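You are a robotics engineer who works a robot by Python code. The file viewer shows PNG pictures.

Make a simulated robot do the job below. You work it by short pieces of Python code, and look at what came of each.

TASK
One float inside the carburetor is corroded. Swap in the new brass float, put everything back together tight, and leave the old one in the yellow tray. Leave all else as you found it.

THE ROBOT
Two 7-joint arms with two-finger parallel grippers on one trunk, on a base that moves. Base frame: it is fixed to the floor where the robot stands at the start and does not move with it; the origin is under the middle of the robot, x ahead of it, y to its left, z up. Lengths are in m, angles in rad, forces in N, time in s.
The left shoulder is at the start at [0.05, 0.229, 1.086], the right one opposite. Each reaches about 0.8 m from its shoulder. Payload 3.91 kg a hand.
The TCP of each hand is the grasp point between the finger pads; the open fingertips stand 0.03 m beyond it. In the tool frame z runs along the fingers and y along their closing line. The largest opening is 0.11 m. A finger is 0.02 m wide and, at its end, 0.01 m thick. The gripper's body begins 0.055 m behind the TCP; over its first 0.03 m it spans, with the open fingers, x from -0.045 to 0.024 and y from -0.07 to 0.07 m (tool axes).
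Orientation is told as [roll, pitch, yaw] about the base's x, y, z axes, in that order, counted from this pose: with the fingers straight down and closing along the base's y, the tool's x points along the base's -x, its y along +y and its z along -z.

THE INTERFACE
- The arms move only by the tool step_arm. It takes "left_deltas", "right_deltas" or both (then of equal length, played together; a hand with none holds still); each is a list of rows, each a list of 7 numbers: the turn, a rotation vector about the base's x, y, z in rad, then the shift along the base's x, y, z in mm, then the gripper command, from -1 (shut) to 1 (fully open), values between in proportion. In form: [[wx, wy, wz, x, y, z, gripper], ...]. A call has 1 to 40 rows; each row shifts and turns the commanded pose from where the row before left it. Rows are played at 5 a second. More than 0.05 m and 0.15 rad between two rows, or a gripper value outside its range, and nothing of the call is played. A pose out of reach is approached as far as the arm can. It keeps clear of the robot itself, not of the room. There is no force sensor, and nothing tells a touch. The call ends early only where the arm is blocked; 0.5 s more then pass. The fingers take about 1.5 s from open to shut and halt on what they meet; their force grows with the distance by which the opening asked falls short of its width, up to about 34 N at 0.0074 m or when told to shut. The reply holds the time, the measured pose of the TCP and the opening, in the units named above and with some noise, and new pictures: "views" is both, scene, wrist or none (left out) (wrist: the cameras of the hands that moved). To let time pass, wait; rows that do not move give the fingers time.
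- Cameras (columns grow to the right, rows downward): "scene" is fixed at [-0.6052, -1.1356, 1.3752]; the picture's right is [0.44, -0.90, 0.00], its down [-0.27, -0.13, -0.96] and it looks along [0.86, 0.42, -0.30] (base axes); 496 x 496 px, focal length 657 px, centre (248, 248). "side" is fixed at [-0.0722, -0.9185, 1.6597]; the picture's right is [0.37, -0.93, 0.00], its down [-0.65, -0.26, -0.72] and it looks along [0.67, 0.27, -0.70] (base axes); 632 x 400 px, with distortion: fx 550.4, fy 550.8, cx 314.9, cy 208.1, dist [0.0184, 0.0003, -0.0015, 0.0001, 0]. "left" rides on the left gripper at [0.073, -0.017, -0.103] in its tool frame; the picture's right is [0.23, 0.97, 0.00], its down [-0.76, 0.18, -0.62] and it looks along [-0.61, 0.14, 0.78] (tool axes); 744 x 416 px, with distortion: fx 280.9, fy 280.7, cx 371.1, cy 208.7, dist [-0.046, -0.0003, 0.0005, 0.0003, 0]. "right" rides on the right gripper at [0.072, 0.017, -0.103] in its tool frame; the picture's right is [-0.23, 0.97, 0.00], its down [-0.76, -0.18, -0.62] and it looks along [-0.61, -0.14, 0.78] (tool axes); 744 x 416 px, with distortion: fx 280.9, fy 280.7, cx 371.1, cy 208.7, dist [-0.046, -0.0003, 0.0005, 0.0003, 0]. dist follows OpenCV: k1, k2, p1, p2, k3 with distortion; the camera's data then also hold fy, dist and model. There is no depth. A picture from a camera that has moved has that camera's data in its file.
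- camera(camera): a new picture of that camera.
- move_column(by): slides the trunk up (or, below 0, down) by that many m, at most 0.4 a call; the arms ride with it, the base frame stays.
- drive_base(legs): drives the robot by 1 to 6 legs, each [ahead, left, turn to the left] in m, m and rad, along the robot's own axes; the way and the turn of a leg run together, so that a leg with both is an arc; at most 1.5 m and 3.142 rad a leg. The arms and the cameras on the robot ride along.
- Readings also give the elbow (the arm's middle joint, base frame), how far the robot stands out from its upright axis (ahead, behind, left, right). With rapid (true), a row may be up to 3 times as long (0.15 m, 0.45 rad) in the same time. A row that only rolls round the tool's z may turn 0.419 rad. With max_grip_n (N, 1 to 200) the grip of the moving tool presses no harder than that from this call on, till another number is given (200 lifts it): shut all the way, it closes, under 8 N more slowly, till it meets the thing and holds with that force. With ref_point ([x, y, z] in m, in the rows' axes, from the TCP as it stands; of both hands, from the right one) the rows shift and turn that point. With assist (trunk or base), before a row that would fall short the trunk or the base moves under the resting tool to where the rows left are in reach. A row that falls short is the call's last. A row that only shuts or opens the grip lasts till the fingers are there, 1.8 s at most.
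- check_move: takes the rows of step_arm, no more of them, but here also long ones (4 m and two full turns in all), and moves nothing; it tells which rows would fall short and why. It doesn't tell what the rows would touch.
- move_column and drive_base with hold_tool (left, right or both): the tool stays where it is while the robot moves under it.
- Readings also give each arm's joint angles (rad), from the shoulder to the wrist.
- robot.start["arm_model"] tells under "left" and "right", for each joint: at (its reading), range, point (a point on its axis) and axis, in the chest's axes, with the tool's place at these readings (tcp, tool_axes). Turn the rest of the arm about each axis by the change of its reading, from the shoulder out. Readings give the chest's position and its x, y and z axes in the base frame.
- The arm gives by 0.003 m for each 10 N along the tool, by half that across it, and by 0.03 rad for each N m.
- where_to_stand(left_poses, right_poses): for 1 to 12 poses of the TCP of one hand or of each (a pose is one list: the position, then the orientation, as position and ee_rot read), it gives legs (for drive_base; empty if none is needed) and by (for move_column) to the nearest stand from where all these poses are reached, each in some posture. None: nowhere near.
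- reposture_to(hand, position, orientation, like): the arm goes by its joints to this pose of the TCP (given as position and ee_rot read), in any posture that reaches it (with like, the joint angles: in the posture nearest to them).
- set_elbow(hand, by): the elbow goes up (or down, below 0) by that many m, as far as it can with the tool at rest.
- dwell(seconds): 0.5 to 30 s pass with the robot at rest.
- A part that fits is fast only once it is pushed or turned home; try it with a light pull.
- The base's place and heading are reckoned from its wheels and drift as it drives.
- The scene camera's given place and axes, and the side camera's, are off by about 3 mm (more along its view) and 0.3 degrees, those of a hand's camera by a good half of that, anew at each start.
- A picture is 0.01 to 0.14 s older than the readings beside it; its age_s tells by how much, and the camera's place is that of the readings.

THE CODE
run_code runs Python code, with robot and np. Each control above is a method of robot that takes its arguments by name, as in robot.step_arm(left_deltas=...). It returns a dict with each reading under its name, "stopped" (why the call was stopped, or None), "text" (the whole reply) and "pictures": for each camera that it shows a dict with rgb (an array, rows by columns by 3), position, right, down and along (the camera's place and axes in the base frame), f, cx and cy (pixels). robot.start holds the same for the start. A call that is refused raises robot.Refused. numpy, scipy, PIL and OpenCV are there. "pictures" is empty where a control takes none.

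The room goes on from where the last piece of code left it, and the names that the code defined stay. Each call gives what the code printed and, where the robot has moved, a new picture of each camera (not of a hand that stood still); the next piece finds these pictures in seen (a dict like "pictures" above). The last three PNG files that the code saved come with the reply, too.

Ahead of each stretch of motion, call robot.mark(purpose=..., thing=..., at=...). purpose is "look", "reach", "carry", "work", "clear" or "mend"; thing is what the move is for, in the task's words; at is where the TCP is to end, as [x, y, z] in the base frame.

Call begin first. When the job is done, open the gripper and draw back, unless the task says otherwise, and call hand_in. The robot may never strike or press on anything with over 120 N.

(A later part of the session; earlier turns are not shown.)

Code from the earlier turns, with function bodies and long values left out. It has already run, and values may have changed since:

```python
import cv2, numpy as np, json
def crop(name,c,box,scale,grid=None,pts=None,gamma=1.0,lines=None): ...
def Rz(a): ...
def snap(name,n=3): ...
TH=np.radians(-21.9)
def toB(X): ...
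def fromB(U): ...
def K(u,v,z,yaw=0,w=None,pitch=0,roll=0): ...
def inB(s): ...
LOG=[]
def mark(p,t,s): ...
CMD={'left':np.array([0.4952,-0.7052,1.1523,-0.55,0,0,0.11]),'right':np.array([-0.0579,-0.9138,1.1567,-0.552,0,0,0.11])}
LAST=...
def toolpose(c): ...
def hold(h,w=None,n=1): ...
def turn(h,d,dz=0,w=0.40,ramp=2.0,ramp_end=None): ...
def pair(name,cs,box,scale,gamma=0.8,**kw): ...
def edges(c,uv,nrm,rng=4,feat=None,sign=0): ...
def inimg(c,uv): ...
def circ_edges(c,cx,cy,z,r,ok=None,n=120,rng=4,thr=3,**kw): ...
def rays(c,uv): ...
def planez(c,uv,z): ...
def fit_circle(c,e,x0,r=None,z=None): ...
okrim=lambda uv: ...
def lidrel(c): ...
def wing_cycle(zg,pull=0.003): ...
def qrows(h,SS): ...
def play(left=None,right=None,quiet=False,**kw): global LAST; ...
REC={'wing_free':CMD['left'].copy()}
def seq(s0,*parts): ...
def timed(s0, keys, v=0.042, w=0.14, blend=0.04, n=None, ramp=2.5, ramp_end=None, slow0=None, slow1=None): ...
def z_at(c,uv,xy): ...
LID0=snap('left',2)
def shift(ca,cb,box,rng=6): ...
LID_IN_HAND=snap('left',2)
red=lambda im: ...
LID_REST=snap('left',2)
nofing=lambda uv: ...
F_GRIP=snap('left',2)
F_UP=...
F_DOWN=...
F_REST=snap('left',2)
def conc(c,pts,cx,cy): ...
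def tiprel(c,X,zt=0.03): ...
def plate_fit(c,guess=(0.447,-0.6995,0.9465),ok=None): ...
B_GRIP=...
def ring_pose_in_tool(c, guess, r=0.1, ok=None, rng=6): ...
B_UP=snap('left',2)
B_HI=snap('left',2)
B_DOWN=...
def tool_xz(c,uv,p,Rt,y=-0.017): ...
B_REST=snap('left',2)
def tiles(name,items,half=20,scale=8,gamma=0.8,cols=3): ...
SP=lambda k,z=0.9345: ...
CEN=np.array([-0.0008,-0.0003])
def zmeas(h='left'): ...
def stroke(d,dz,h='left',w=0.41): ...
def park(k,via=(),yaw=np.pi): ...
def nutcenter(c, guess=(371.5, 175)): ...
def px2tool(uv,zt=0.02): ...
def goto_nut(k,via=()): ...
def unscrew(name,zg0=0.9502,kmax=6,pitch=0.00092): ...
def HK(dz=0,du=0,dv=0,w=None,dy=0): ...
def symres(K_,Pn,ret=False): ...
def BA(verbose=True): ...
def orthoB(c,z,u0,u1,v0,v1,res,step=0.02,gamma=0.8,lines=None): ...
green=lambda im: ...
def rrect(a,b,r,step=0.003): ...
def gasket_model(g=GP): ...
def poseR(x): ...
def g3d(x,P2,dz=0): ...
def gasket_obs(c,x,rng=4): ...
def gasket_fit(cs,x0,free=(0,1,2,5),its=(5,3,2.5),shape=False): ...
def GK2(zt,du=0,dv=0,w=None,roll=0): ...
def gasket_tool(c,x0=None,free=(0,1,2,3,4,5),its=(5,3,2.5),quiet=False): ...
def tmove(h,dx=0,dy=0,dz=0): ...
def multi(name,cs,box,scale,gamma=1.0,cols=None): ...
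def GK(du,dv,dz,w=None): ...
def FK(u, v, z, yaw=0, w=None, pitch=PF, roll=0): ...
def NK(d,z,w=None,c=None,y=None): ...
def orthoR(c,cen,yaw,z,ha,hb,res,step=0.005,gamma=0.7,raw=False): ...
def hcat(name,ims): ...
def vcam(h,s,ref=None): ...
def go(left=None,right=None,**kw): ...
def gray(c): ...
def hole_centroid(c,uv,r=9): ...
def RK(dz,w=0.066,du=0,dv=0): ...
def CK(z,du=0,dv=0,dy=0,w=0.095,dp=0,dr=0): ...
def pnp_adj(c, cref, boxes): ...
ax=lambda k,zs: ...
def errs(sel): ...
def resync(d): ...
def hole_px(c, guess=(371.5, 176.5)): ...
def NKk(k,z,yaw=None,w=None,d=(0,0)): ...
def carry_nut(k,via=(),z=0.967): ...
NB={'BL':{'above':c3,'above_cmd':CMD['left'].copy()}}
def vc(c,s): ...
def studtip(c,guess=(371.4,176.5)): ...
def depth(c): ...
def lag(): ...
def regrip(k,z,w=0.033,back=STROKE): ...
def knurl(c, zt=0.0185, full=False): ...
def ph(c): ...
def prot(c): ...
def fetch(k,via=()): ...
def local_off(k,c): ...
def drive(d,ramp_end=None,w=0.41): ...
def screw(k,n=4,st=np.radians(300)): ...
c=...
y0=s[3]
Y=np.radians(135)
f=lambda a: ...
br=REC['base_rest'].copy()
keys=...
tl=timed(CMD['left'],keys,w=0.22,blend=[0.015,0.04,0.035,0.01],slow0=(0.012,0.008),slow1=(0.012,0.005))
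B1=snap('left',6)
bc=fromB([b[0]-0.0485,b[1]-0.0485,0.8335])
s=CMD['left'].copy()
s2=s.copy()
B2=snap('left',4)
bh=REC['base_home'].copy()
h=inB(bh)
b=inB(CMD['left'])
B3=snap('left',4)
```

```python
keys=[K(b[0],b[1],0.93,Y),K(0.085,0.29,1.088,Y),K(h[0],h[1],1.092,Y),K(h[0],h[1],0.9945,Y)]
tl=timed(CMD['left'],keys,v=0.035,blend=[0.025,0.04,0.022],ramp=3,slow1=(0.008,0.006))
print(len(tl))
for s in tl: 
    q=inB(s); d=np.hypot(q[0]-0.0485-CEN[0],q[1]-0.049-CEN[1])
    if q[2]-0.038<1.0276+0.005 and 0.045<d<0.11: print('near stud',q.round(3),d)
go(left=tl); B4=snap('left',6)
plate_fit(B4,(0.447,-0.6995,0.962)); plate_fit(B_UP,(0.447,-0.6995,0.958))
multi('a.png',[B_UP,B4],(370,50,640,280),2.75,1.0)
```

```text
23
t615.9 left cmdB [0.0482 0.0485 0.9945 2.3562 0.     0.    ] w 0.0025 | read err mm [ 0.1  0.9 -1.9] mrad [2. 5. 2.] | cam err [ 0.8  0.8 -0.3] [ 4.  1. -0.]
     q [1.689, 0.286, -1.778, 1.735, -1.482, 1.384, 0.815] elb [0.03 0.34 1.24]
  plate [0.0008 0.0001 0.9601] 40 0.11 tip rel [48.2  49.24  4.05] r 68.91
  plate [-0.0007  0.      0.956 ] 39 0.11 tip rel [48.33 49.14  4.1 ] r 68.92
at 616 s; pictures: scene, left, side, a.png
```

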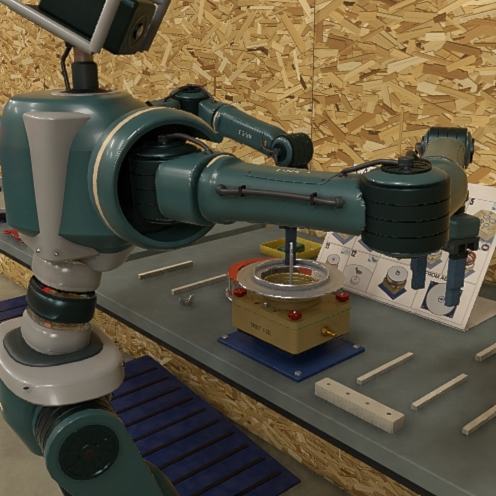

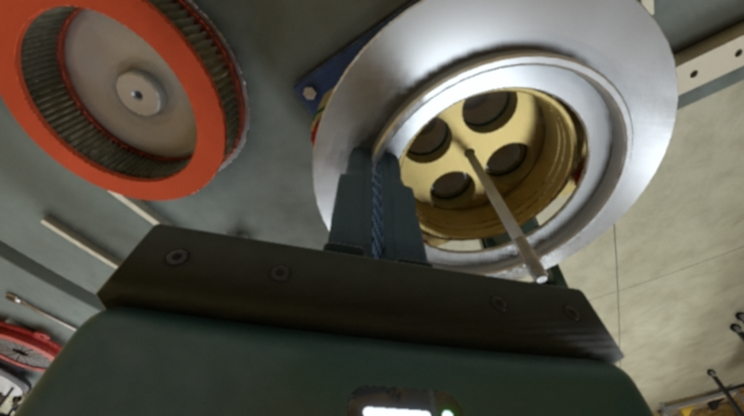

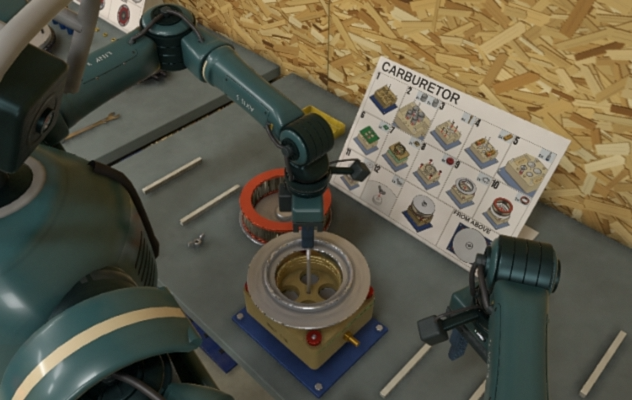

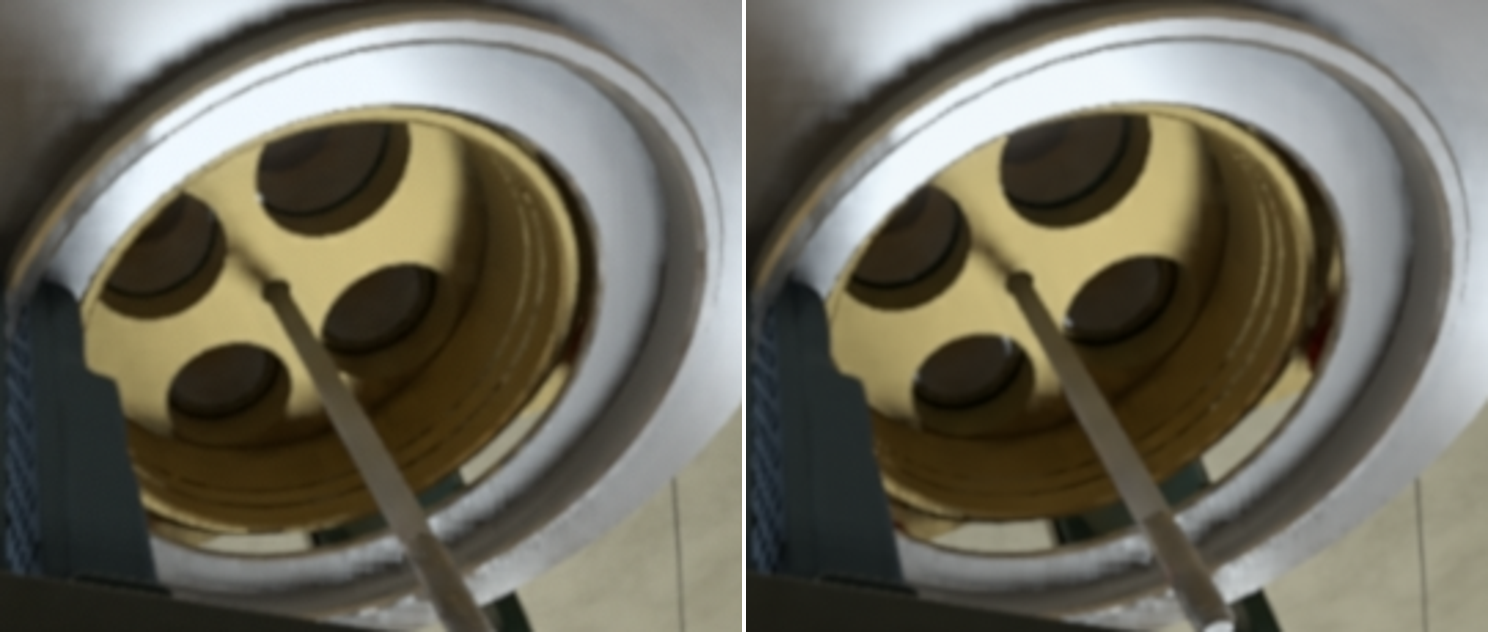

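```python
sU=bh.copy(); sU[2]=0.9897
A,a_,b_=orthoR(vc(B_UP,sU),CEN,0,0.9198,0.04,0.04,0.0002,raw=True); Bo,_,_=orthoR(vc(B4,CMD['left']),CEN,0,0.9198,0.04,0.04,0.0002,raw=True)
for bx in [(150,150,250,250),(210,40,360,190),(210,210,340,360),(60,200,190,340)]:
    d,q=shift({'rgb':A},{'rgb':Bo},bx,12); print('scene moved by du,dv mm',-d[1]*0.2,-d[0]*0.2,q)
hcat('a.png',[orthoR(vc(B_UP,sU),CEN,0,0.9198,0.04,0.04,0.000115),orthoR(vc(B4,CMD['left']),CEN,0,0.9198,0.04,0.04,0.000115)])
print(toB(vc(B4,CMD['left'])['position']))
```

```text
scene moved by du,dv mm -0.44400000000000006 -0.446 0.98
scene moved by du,dv mm -0.256 -0.542 0.94
scene moved by du,dv mm -0.49000000000000005 -0.488 0.9
scene moved by du,dv mm -0.536 -0.534 0.91
[0.1116 0.009  1.0973]
at 616 s; pictures: a.png
```

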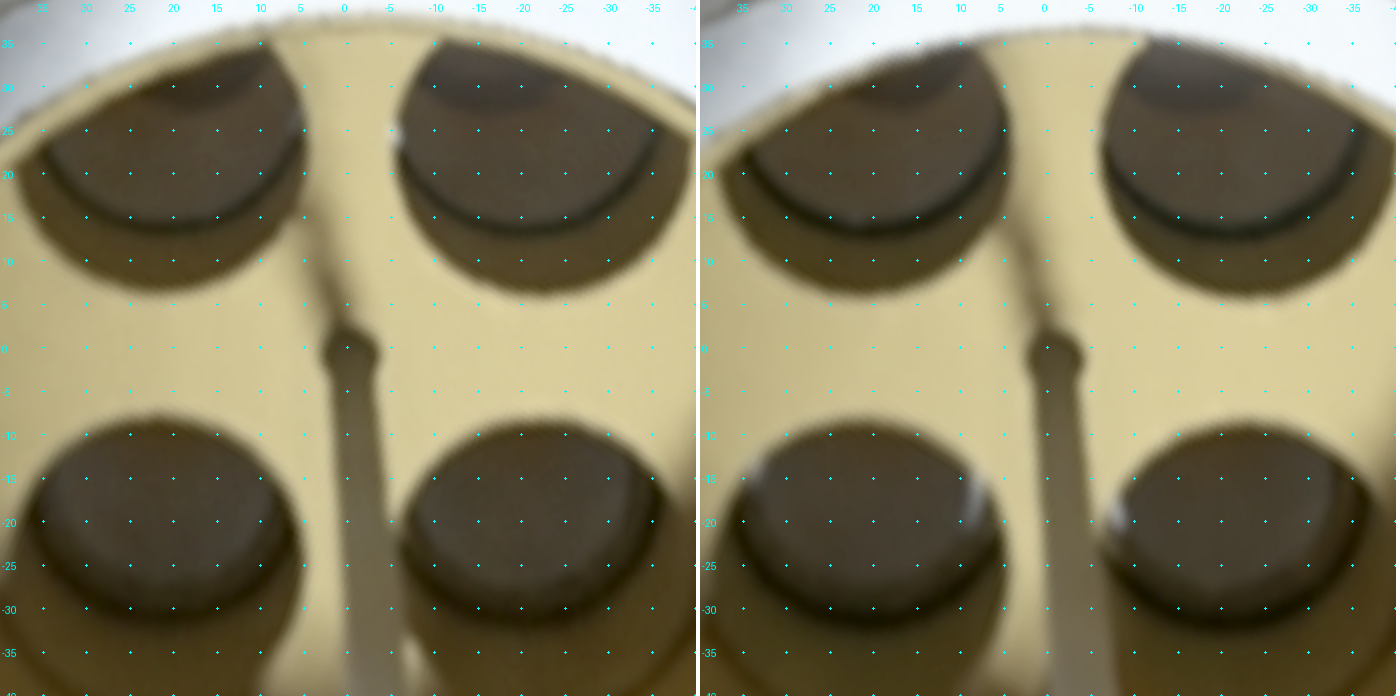

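```python
tl=timed(CMD['left'],[K(h[0],h[1]-0.0004,0.991,Y),K(h[0],h[1]-0.0004,0.9762,Y)],v=0.003,ramp=1.5,blend=0.001)
go(left=tl); B5=snap('left',6); csn=snap('scene',6)
plate_fit(B5); plate_fit(B_GRIP)
multi('a.png',[B_GRIP,B5],(300,0,700,290),1.85,1.0)
crop('b.png',csn,(215,235,375,355),8,10,gamma=0.8)
```

```text
t617.7 left cmdB [0.0482 0.0481 0.9762 2.3562 0.     0.    ] w 0.0025 | read err mm [ 0.6 -0.   0.5] mrad [4. 1. 6.] | cam err [-0.7  0.7 -1. ] [5. 1. 6.]
     q [1.658, 0.281, -1.798, 1.724, -1.511, 1.354, 0.813] elb [0.04 0.34 1.23]
  plate [-0.0006 -0.0001  0.9445] 39 0.07 tip rel [48.07 48.87  0.71] r 68.55
  plate [-0.0011  0.0001  0.9466] 39 0.09 tip rel [48.57 48.21  0.08] r 68.43
at 618 s; pictures: scene, left, side, a.png, b.png
```

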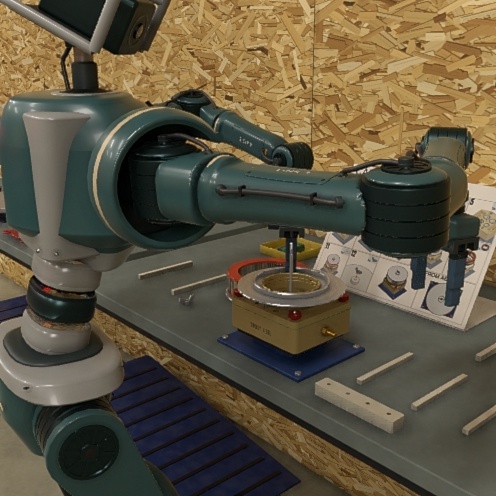

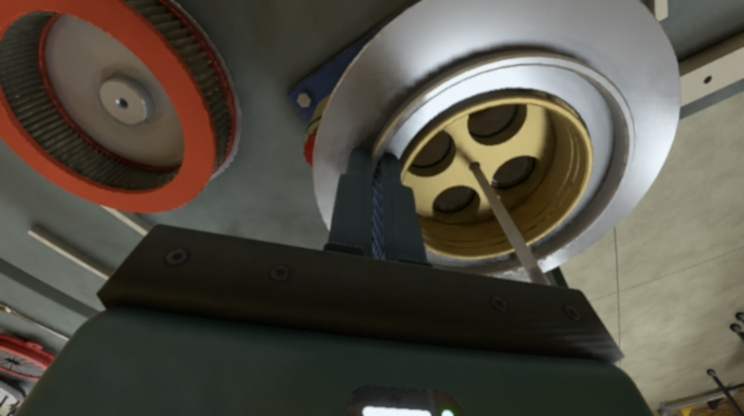

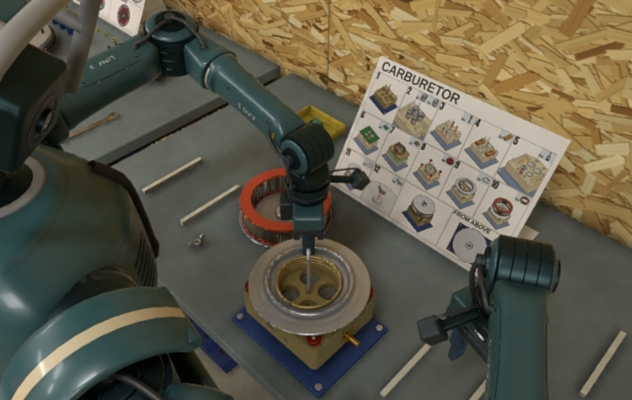

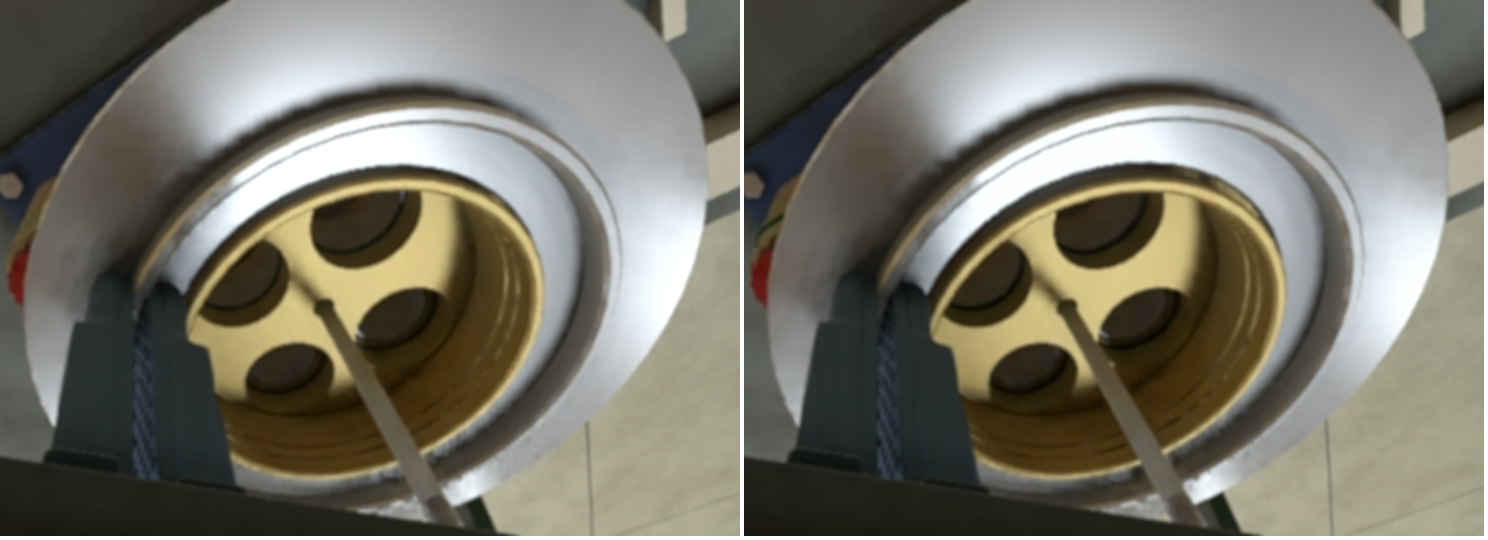

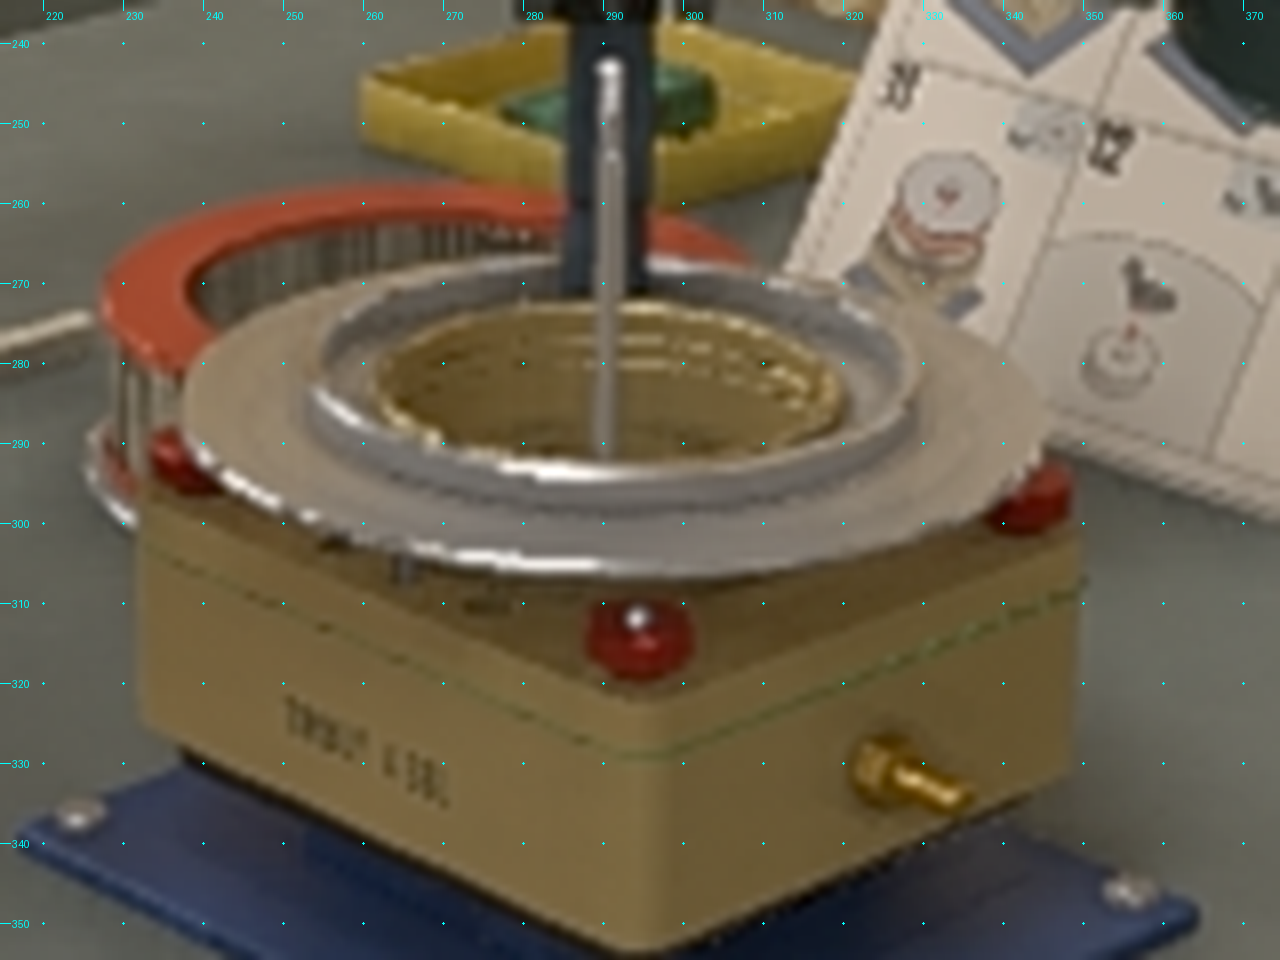

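```python
mark('clear','air cleaner base',K(h[0],h[1],1.0))
go(left=hold('left',0.008,2),quiet=True); B6=snap('left',6); plate_fit(B6)
fr=REC['filter_rest'].copy(); f_=inB(fr)
keys=[K(h[0],h[1]-0.0004,0.995,Y,0.008),K(h[0]+0.01,h[1]+0.012,1.008,Y,0.014),K(f_[0],f_[1],0.975,Y,0.046),fr]
tl=timed(CMD['left'],keys,v=0.04,blend=[0.006,0.008,0.035],slow0=(0.008,0.005),slow1=(0.015,0.008))
print(len(tl)); mark('reach','air filter',fr); go(left=tl)
FI1=snap('left',6)
print([shift(F_REST,FI1,bx) for bx in [(420,30,520,100),(570,90,680,200),(450,110,520,170)]])
multi('a.png',[F_GRIP,F_UP,F_DOWN,F_REST,FI1,B6],(0,0,744,416),1,0.8,cols=2)
```

```text
plate [-0.0006  0.0001  0.9446] 39 0.09 tip rel [48.09 48.67  0.42] r 68.42
17
t622.2 left cmdB [0.2239 0.2907 0.8685 2.3562 0.     0.    ] w 0.0454 | read err mm [ 0.6 -0.2  0.2] mrad [2. 8. 7.] | cam err [-0.9 -0.4  0.7] [2. 5. 5.]
     q [1.463, 0.677, -1.883, 1.236, -1.52, 1.19, -0.054] elb [0.01 0.46 1.17]
[(array([-1.65, -0.84]), 0.96), (array([-2.79, -1.89]), 0.88), (array([-0.03, -1.85]), 0.95)]
at 622 s; pictures: scene, left, side, a.png
```

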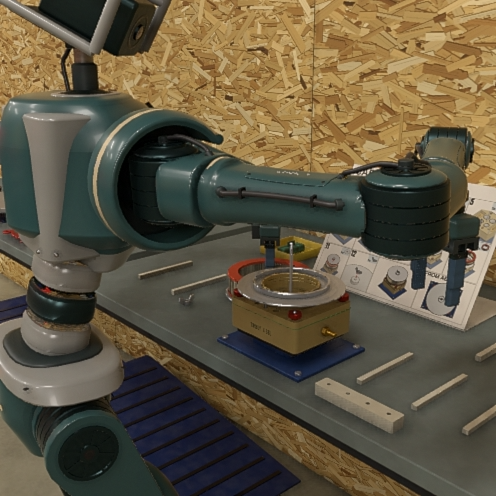

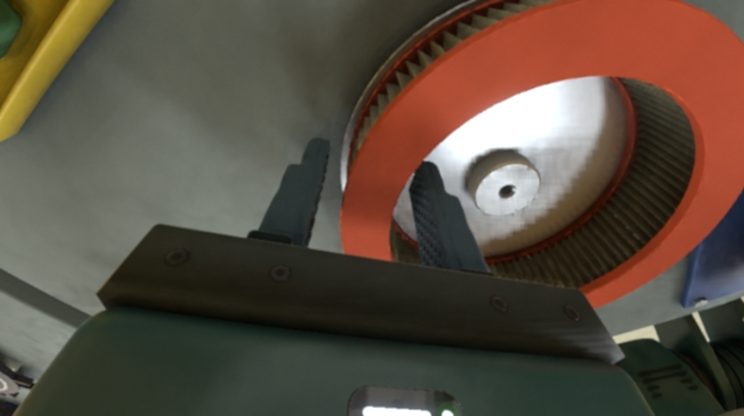

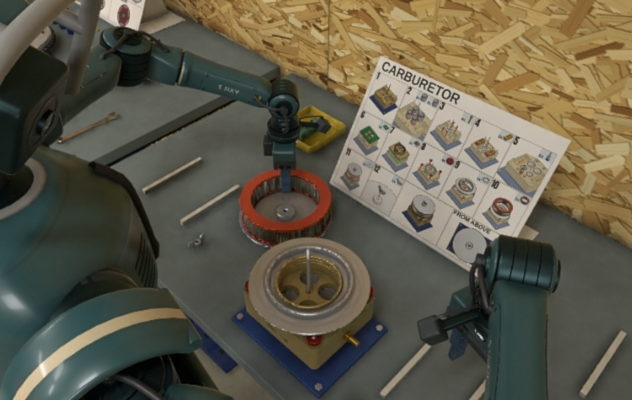

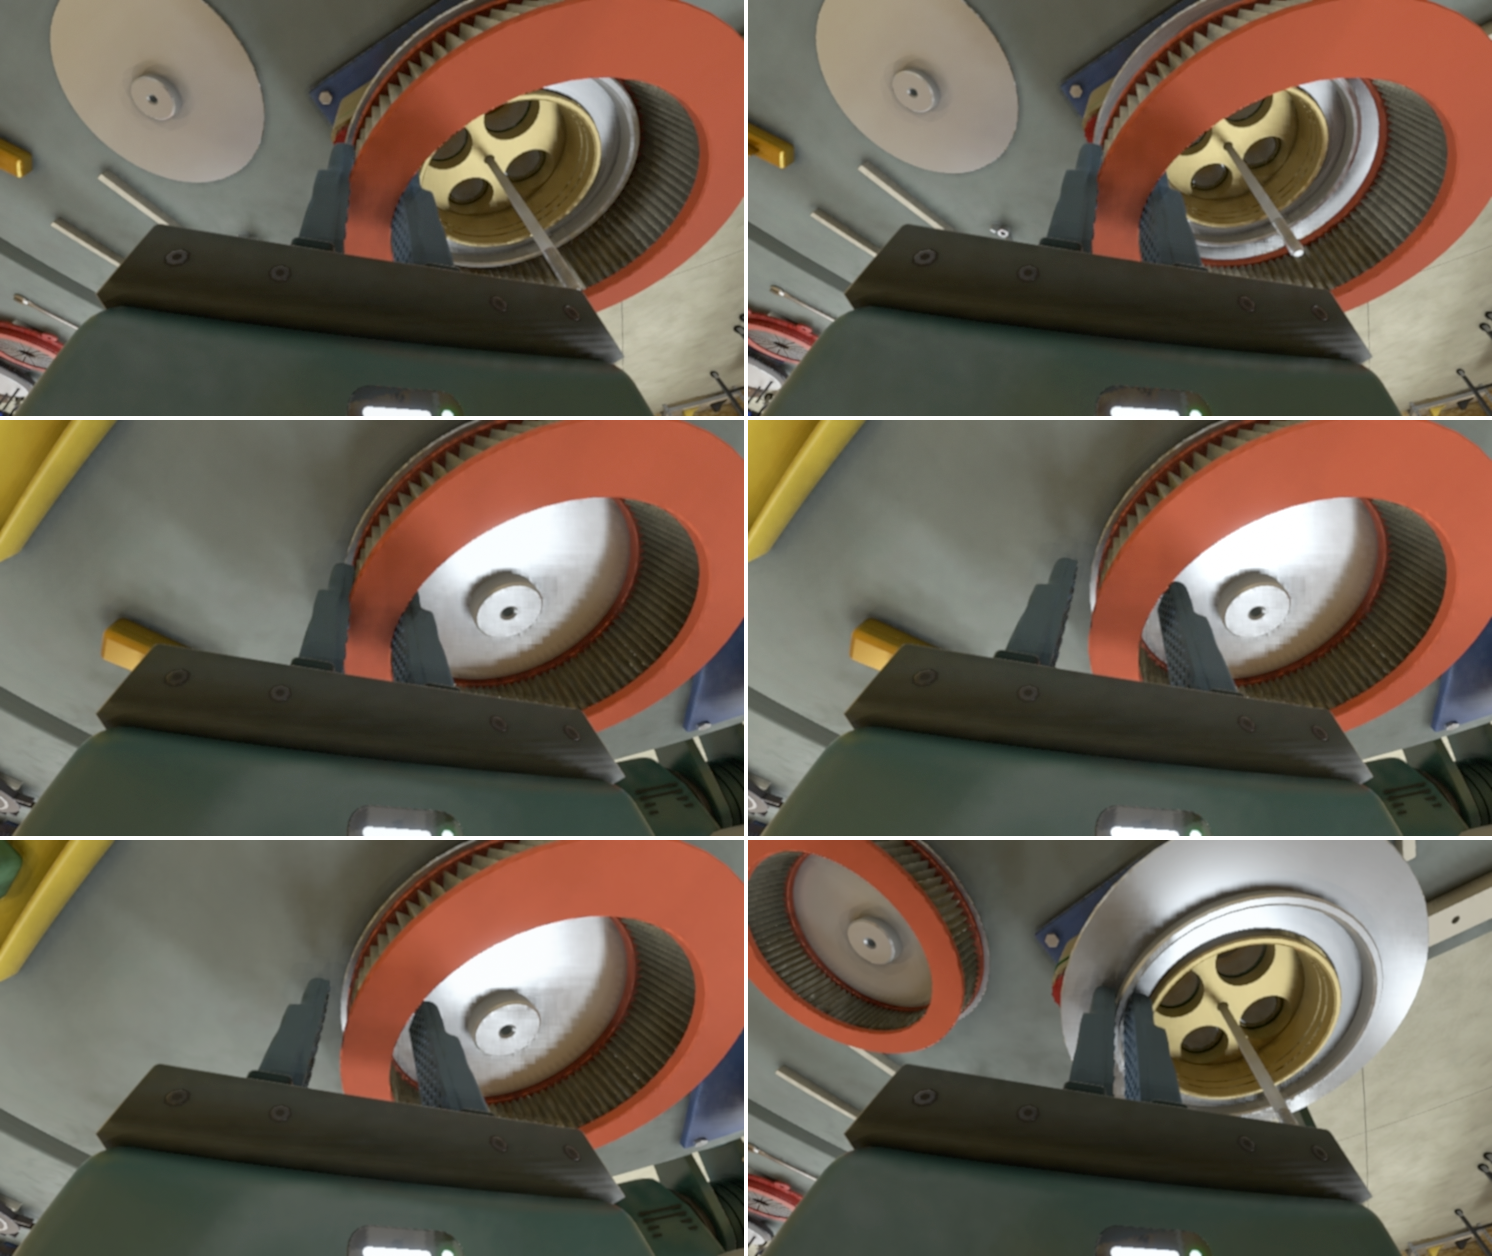

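```python
go(left=hold('left',0.0),quiet=True,max_grip_n=25); FI2=snap('left',4); print(LAST['left_width'],[shift(F_DOWN,FI2,bx) for bx in [(420,30,520,100),(640,90,720,200)]])
assert 0.019<LAST['left_width']<0.023
fh=REC['filter_home'].copy(); g_=inB(fh)
keys=[K(f_[0],f_[1],0.94,Y),K(0.19,0.24,1.095,Y),K(g_[0],g_[1],1.105,Y),K(g_[0],g_[1],1.011,Y)]
tl=timed(CMD['left'],keys,v=0.035,blend=[0.03,0.035,0.022],slow0=(0.008,0.005),slow1=(0.008,0.006))
print(len(tl))
bad=False
for s in tl: 
    q=inB(s); d=np.hypot(q[0]-0.059-CEN[0],q[1]-0.059-CEN[1])
    if q[2]-0.048<1.0276+0.006 and 0.06<d<0.11: print('near stud',q.round(3),d); bad=True
    if q[2]-0.048<0.962 and 0.01<d<0.205: print('near base',q.round(3),d); bad=True
assert not bad
mark('carry','air filter',fh); go(left=tl); FI3=snap('left',6)
print('filter',[shift(F_UP,FI3,bx) for bx in [(400,20,470,80),(650,90,720,200)]],'carb',[shift(F_UP,FI3,bx) for bx in [(455,125,545,200),(560,110,615,190)]])
multi('a.png',[F_UP,FI3],(330,20,730,300),1.85,1.0)
```

```text
0.021 [(array([-1.06, -0.57]), 0.95), (array([-3.12, -2.03]), 0.93)]
22
t628.1 left cmdB [0.0583 0.0587 1.011  2.3562 0.     0.    ] w 0.021 | read err mm [ 0.5 -0.2 -0.9] mrad [2. 9. 2.] | cam err [-1.8  1.  -0. ] [1. 6. 0.]
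     q [1.745, 0.314, -1.787, 1.728, -1.424, 1.391, 0.766] elb [0.03 0.35 1.25]
filter [(array([-1.78, -1.21]), 0.89), (array([-2.73, -2.32]), 0.86)] carb [(array([-0.03, -0.61]), 0.98), (array([-0.44, -2.5 ]), 0.86)]
at 628 s; pictures: scene, left, side, a.png
```

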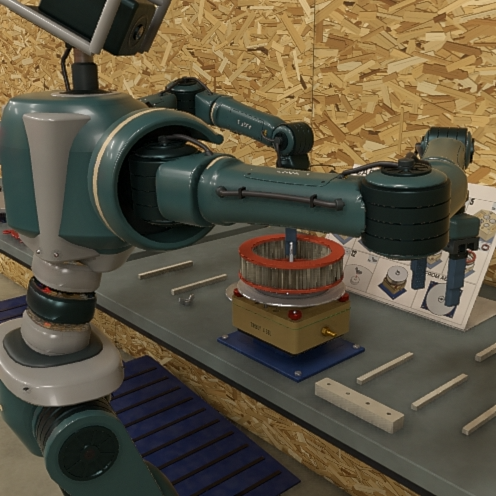

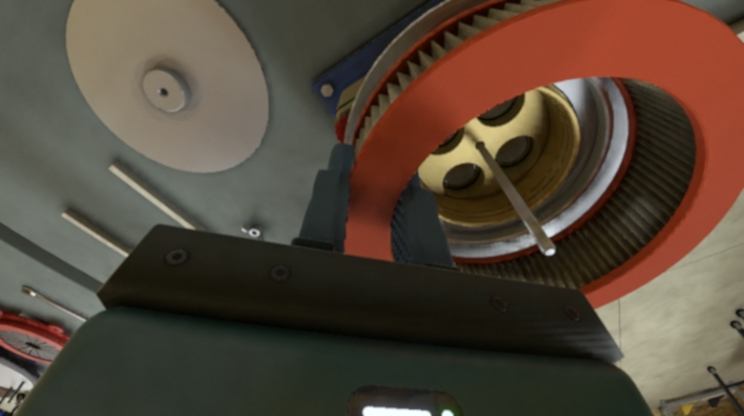

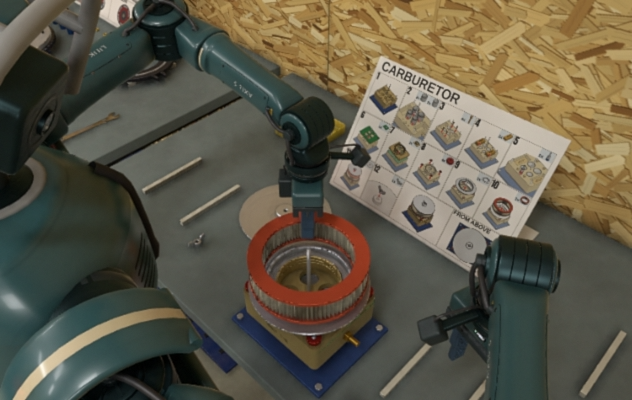

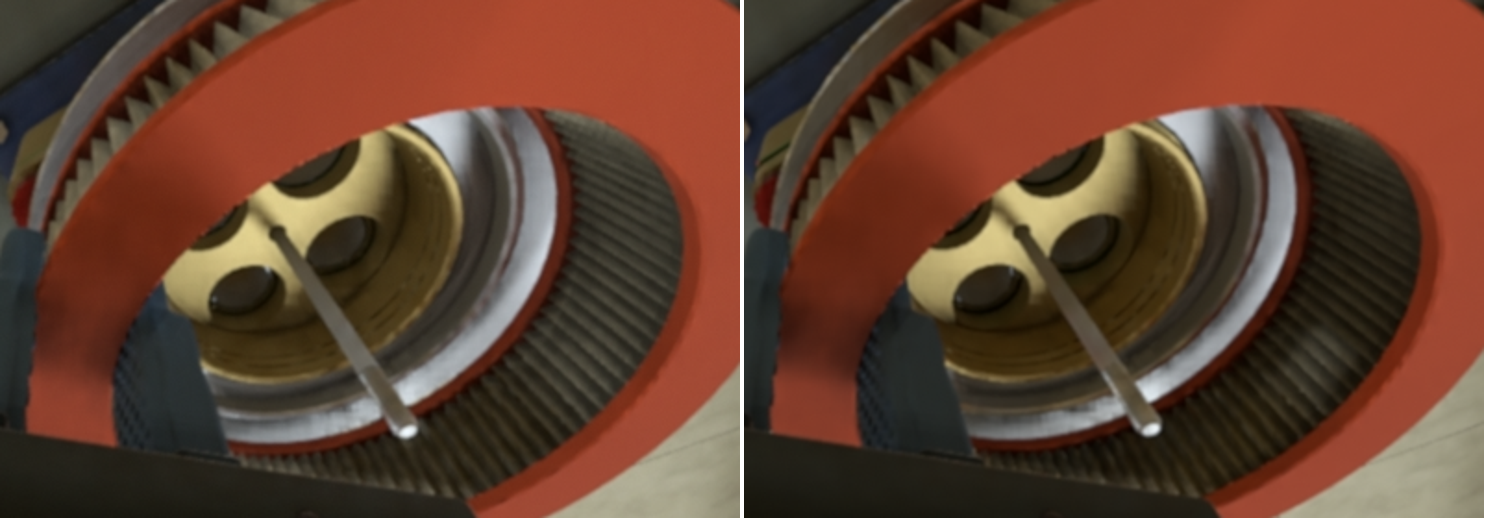

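```python
tl=timed(CMD['left'],[K(g_[0]-0.0002,g_[1]-0.0004,1.007,Y),K(g_[0]-0.0002,g_[1]-0.0004,0.9912,Y)],v=0.003,ramp=1.5,blend=0.001)
go(left=tl); FI4=snap('left',6); csn=snap('scene',6)
print('filter',[shift(F_GRIP,FI4,bx) for bx in [(400,20,470,80),(650,90,720,200)]],'carb',[shift(F_GRIP,FI4,bx) for bx in [(455,135,545,210),(570,110,630,190)]])
multi('a.png',[F_GRIP,FI4],(330,20,730,300),1.85,1.0)
crop('b.png',csn,(215,225,375,345),8,10,gamma=0.8)
```

```text
t630.2 left cmdB [0.0581 0.0583 0.9912 2.3562 0.     0.    ] w 0.021 | read err mm [-0.3  0.6  0.8] mrad [2. 9. 2.] | cam err [-0.5  0.1  0.8] [1. 6. 1.]
     q [1.723, 0.304, -1.829, 1.721, -1.449, 1.344, 0.77] elb [0.03 0.35 1.25]
filter [(array([-2.01, -1.69]), 0.88), (array([-2.54, -2.23]), 0.91)] carb [(array([-2.36, -0.22]), 0.98), (array([-3.57, -0.6 ]), 0.92)]
at 630 s; pictures: scene, left, side, a.png, b.png
```

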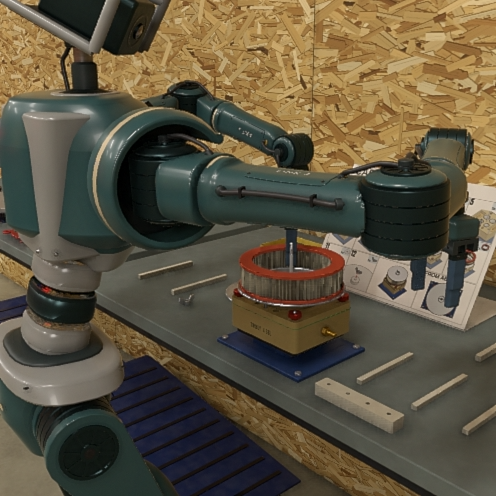

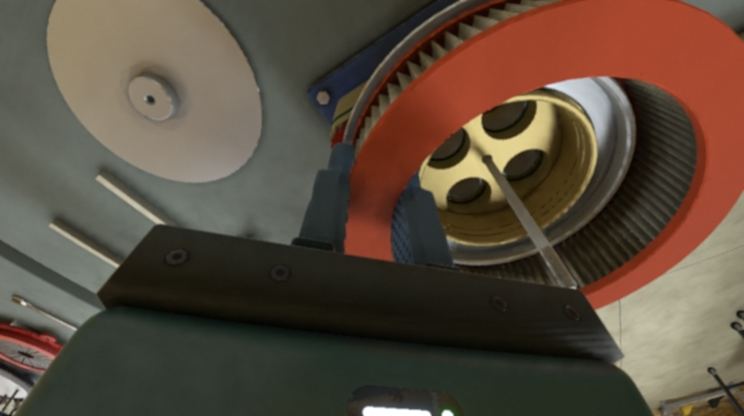

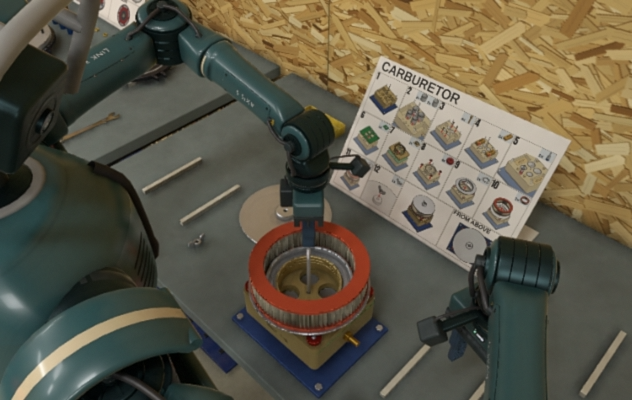

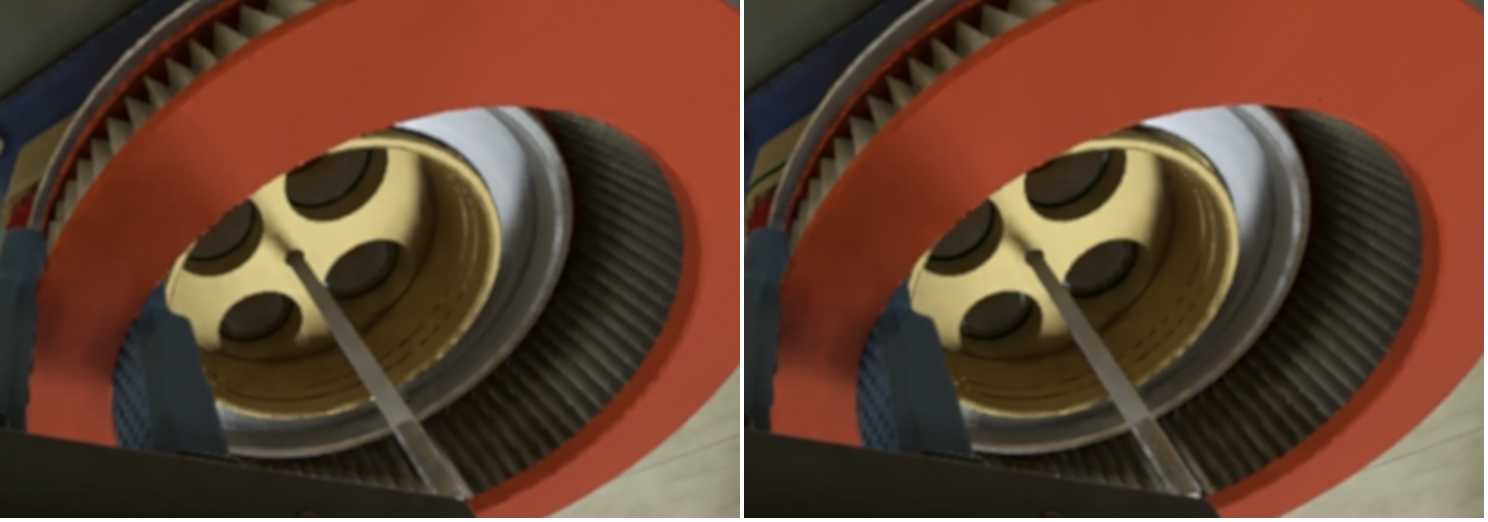

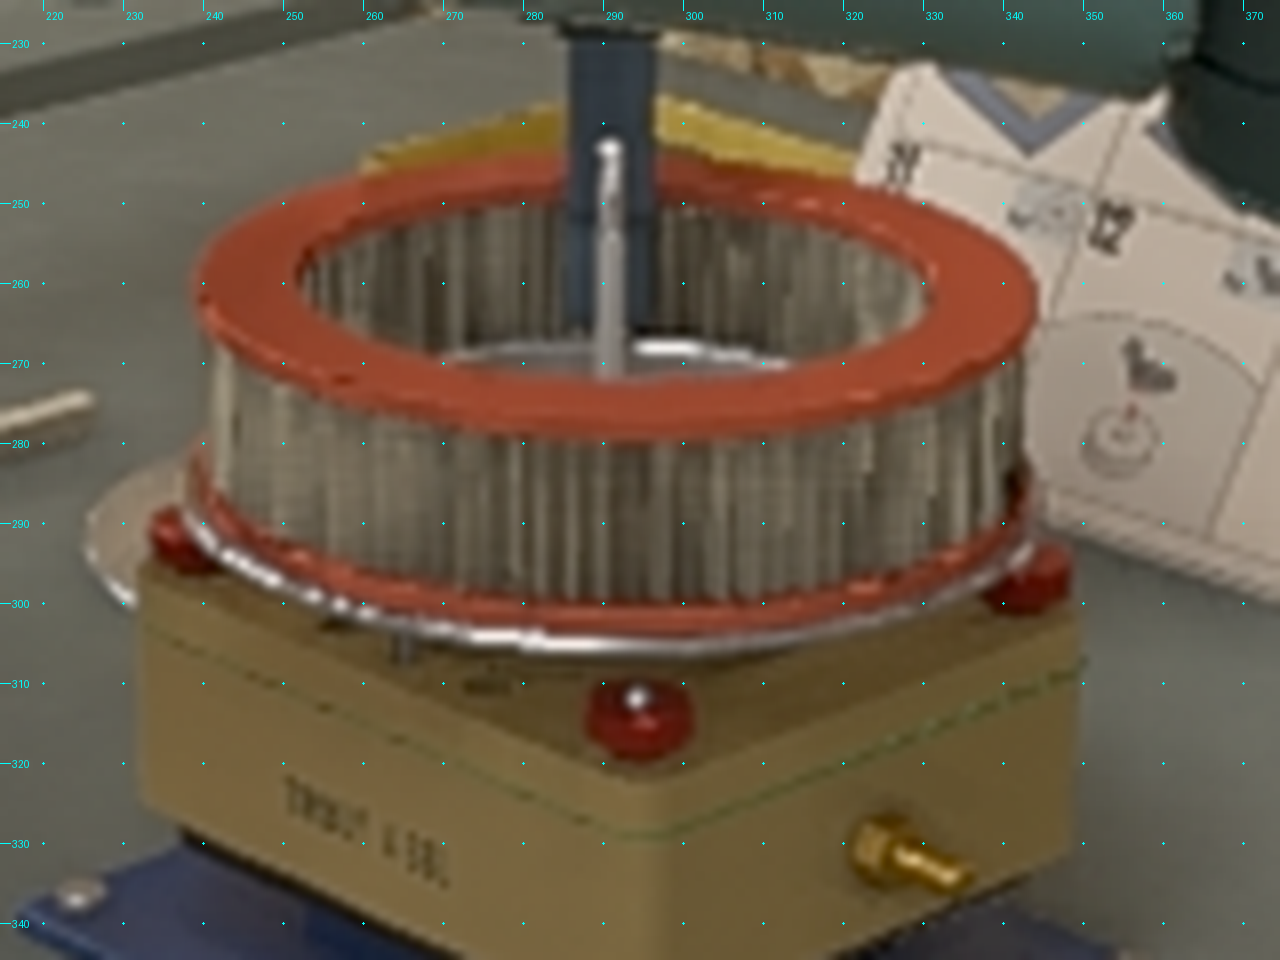

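```python
mark('clear','air filter',K(g_[0],g_[1],1.045))
go(left=hold('left',0.046,3),quiet=True,max_grip_n=200); FI5=snap('left',4); print([shift(FI4,FI5,bx) for bx in [(400,20,470,80),(650,90,720,200)]])
lr=REC['lid_rest'].copy(); l_=inB(lr); q=inB(CMD['left'])
keys=[K(q[0],q[1],1.052,Y,0.046),K(0.125,0.16,1.04,Y,0.056),K(l_[0],l_[1],0.94,Y,0.056),lr]
tl=timed(CMD['left'],keys,v=0.04,blend=[0.015,0.03,0.03],slow0=(0.008,0.008),slow1=(0.012,0.006))
print(len(tl))
for s in tl:
    q=inB(s); d=np.hypot(q[0]-CEN[0],q[1]-CEN[1])
    if q[2]-0.03<1.003 and d>0.088: print(q[:3].round(3),'inner finger r',round(d-0.028-0.015,3),'housing r',round(d-0.07,3),'housing z',round(q[2]+0.055,3))
mark('reach','lid',lr); go(left=tl)
LI1=snap('left',6)
print([shift(LID_REST,LI1,bx) for bx in [(340,140,410,200)]])
multi('a.png',[LID0,LID_IN_HAND,LID_REST,LI1],(0,0,744,416),1,0.8,cols=2)
multi('b.png',[LID0,LID_IN_HAND,LID_REST,LI1],(310,120,440,230),2.8,1.0,cols=4)
```

```text
[(array([0.03, 0.66]), 0.98), (array([-0.4 ,  0.38]), 0.95)]
16
[0.126 0.162 1.032] inner finger r 0.162 housing r 0.135 housing z 1.087
[0.139 0.186 1.005] inner finger r 0.19 housing r 0.163 housing z 1.06
[0.151 0.207 0.974] inner finger r 0.214 housing r 0.187 housing z 1.029
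[0.162 0.227 0.942] inner finger r 0.236 housing r 0.209 housing z 0.997
[0.165 0.232 0.908] inner finger r 0.242 housing r 0.215 housing z 0.963
[0.165 0.232 0.883] inner finger r 0.242 housing r 0.215 housing z 0.938
[0.165 0.232 0.868] inner finger r 0.242 housing r 0.215 housing z 0.923
[0.165 0.232 0.861] inner finger r 0.242 housing r 0.215 housing z 0.916
[0.165 0.232 0.855] inner finger r 0.242 housing r 0.215 housing z 0.91
[0.165 0.232 0.852] inner finger r 0.242 housing r 0.215 housing z 0.908
t634.8 left cmdB [0.165  0.232  0.8525 2.3562 0.     0.    ] w 0.056 | read err mm [1.1 1.7 1.1] mrad [ 3. -0.  4.] | cam err [-0.1  0.4  1.2] [3. 1. 3.]
     q [1.473, 0.651, -1.944, 1.489, -1.616, 1.133, 0.248] elb [0.01 0.45 1.17]
[(array([-0.82,  0.28]), 0.98)]
at 635 s; pictures: scene, left, side, a.png, b.png
```

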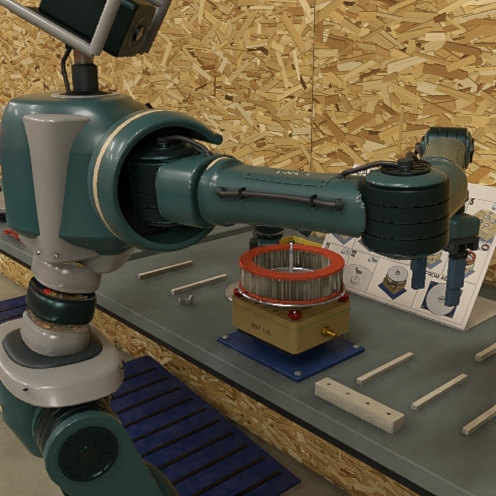

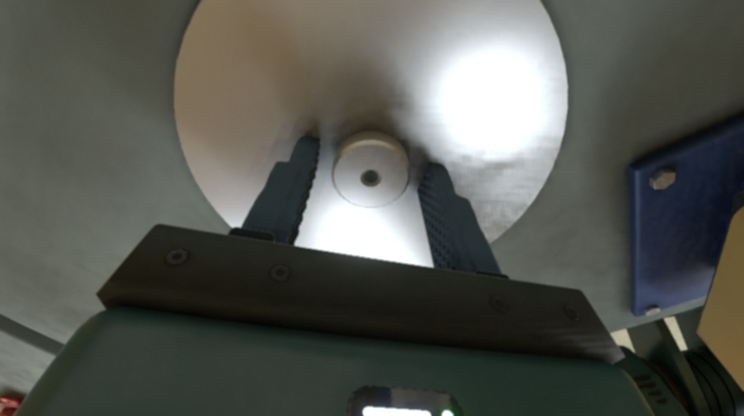

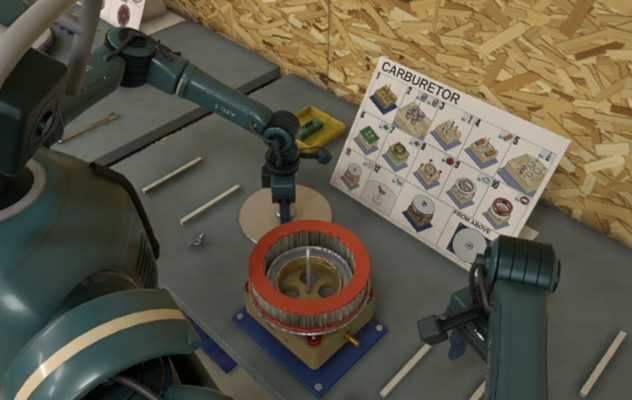

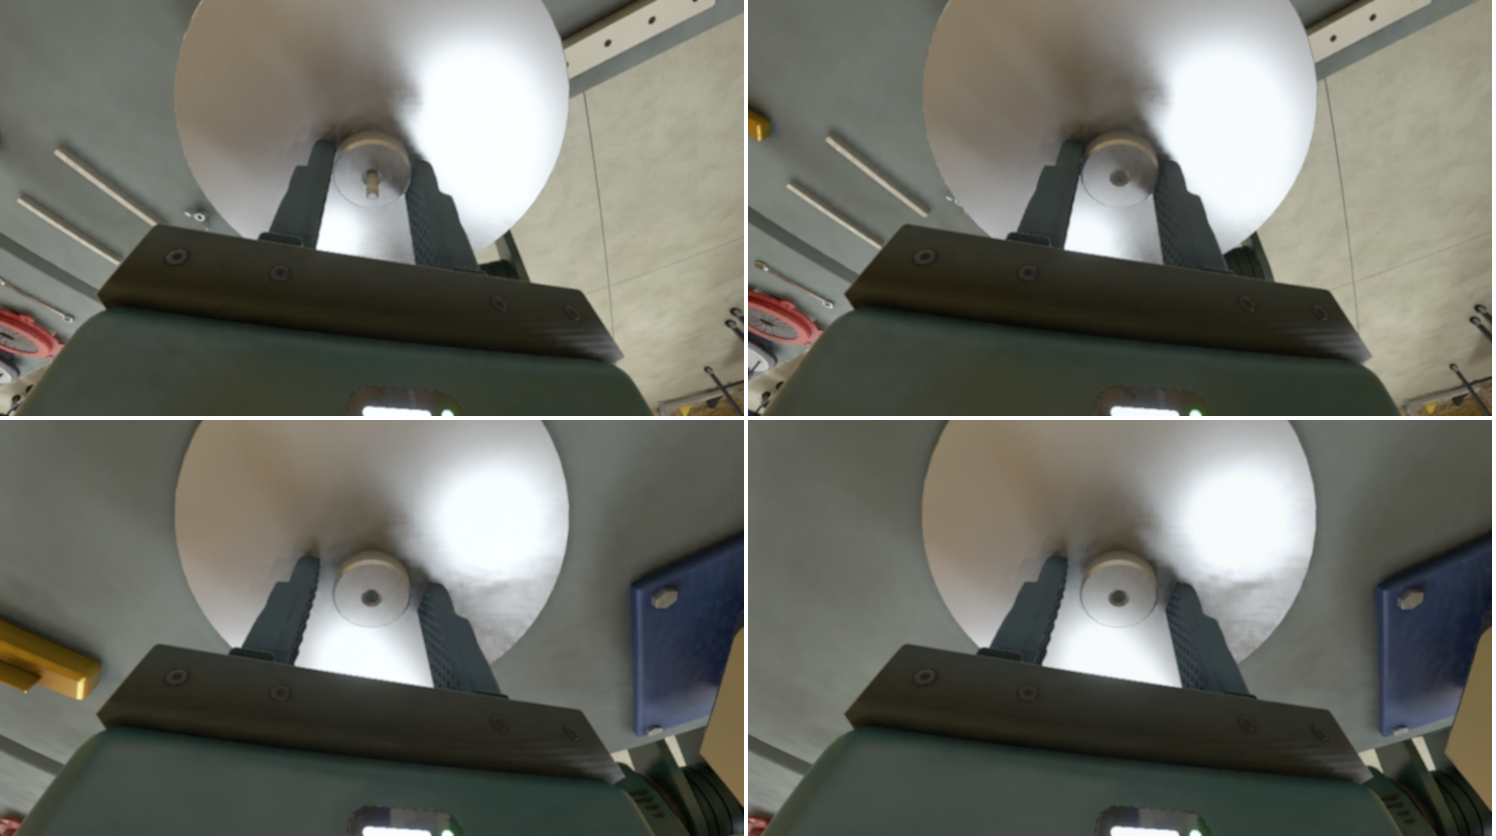

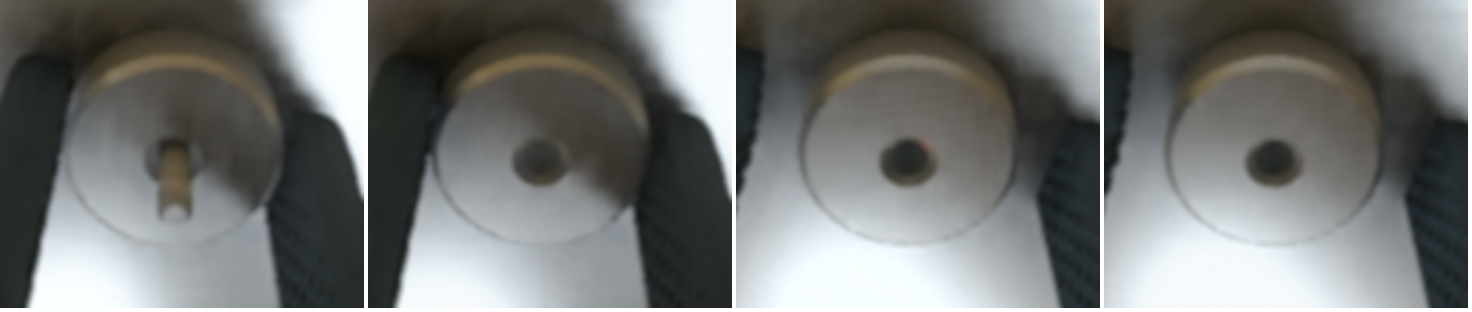

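```python
go(left=hold('left',0.0,2),quiet=True); LI2=snap('left',4); print(LAST['left_width'],shift(LID_IN_HAND,LI2,(345,160,400,205)))
assert 0.038<LAST['left_width']<0.041
la=REC['lid_above'].copy(); a_=inB(la)
keys=[K(l_[0],l_[1],0.96,Y),K(0.145,0.204,1.06,Y),K(0.05,0.07,1.078,Y),K(a_[0],a_[1],1.075,Y),la]
tl=timed(CMD['left'],keys,v=0.03,blend=[0.03,0.035,0.02,0.006],slow0=(0.008,0.004),slow1=(0.006,0.005))
print(len(tl)); bad=False
for s in tl:
    q=inB(s); d=np.hypot(q[0]-CEN[0],q[1]-CEN[1])
    if (q[2]-0.033<1.005 and d<0.215) or (q[2]-0.033<1.035 and 0.003<d<0.12): print('near',q[:3].round(3),d); bad=True
assert not bad
mark('carry','lid',REC['lid_home']); go(left=tl); LI3=snap('left',8)
BX=dict(boss=(345,160,400,205),block=(575,10,690,55),restA=(75,130,185,220),restB=(35,178,125,250),floor=(575,90,660,320),floor2=(690,290,737,405),red=(8,280,80,340))
for n,bx in BX.items(): print(n,shift(LID_IN_HAND,LI3,bx))
multi('a.png',[LID_IN_HAND,LI3],(0,0,744,416),1,0.8,cols=2)
multi('b.png',[LID_IN_HAND,LI3],(345,150,400,205),12,0.8)
```

```text
0.0396 (array([-0.19,  0.61]), 0.83)
22
t640.7 left cmdB [-0.0003 -0.0005  1.0657  2.3562  0.      0.    ] w 0.0002 | read err mm [-1.5 -0.7  0.2] mrad [ 1. -0. -1.] | cam err [-1.5  0.7 -0.9] [ 3.  1. -3.]
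     q [1.85, 0.127, -1.703, 1.719, -1.309, 1.44, 0.941] elb [0.02 0.3  1.29]
boss (array([0.62, 6.  ]), 0.03)
block (array([-0.15, -1.1 ]), 0.99)
restA (array([-1.23, -1.84]), 0.97)
restB (array([-1.19, -1.88]), 0.99)
floor (array([-0.2 ,  0.05]), 0.98)
floor2 (array([-1.45,  0.33]), 0.97)
red (array([-1., -2.]), 0.97)
at 641 s; pictures: scene, left, side, a.png, b.png
```

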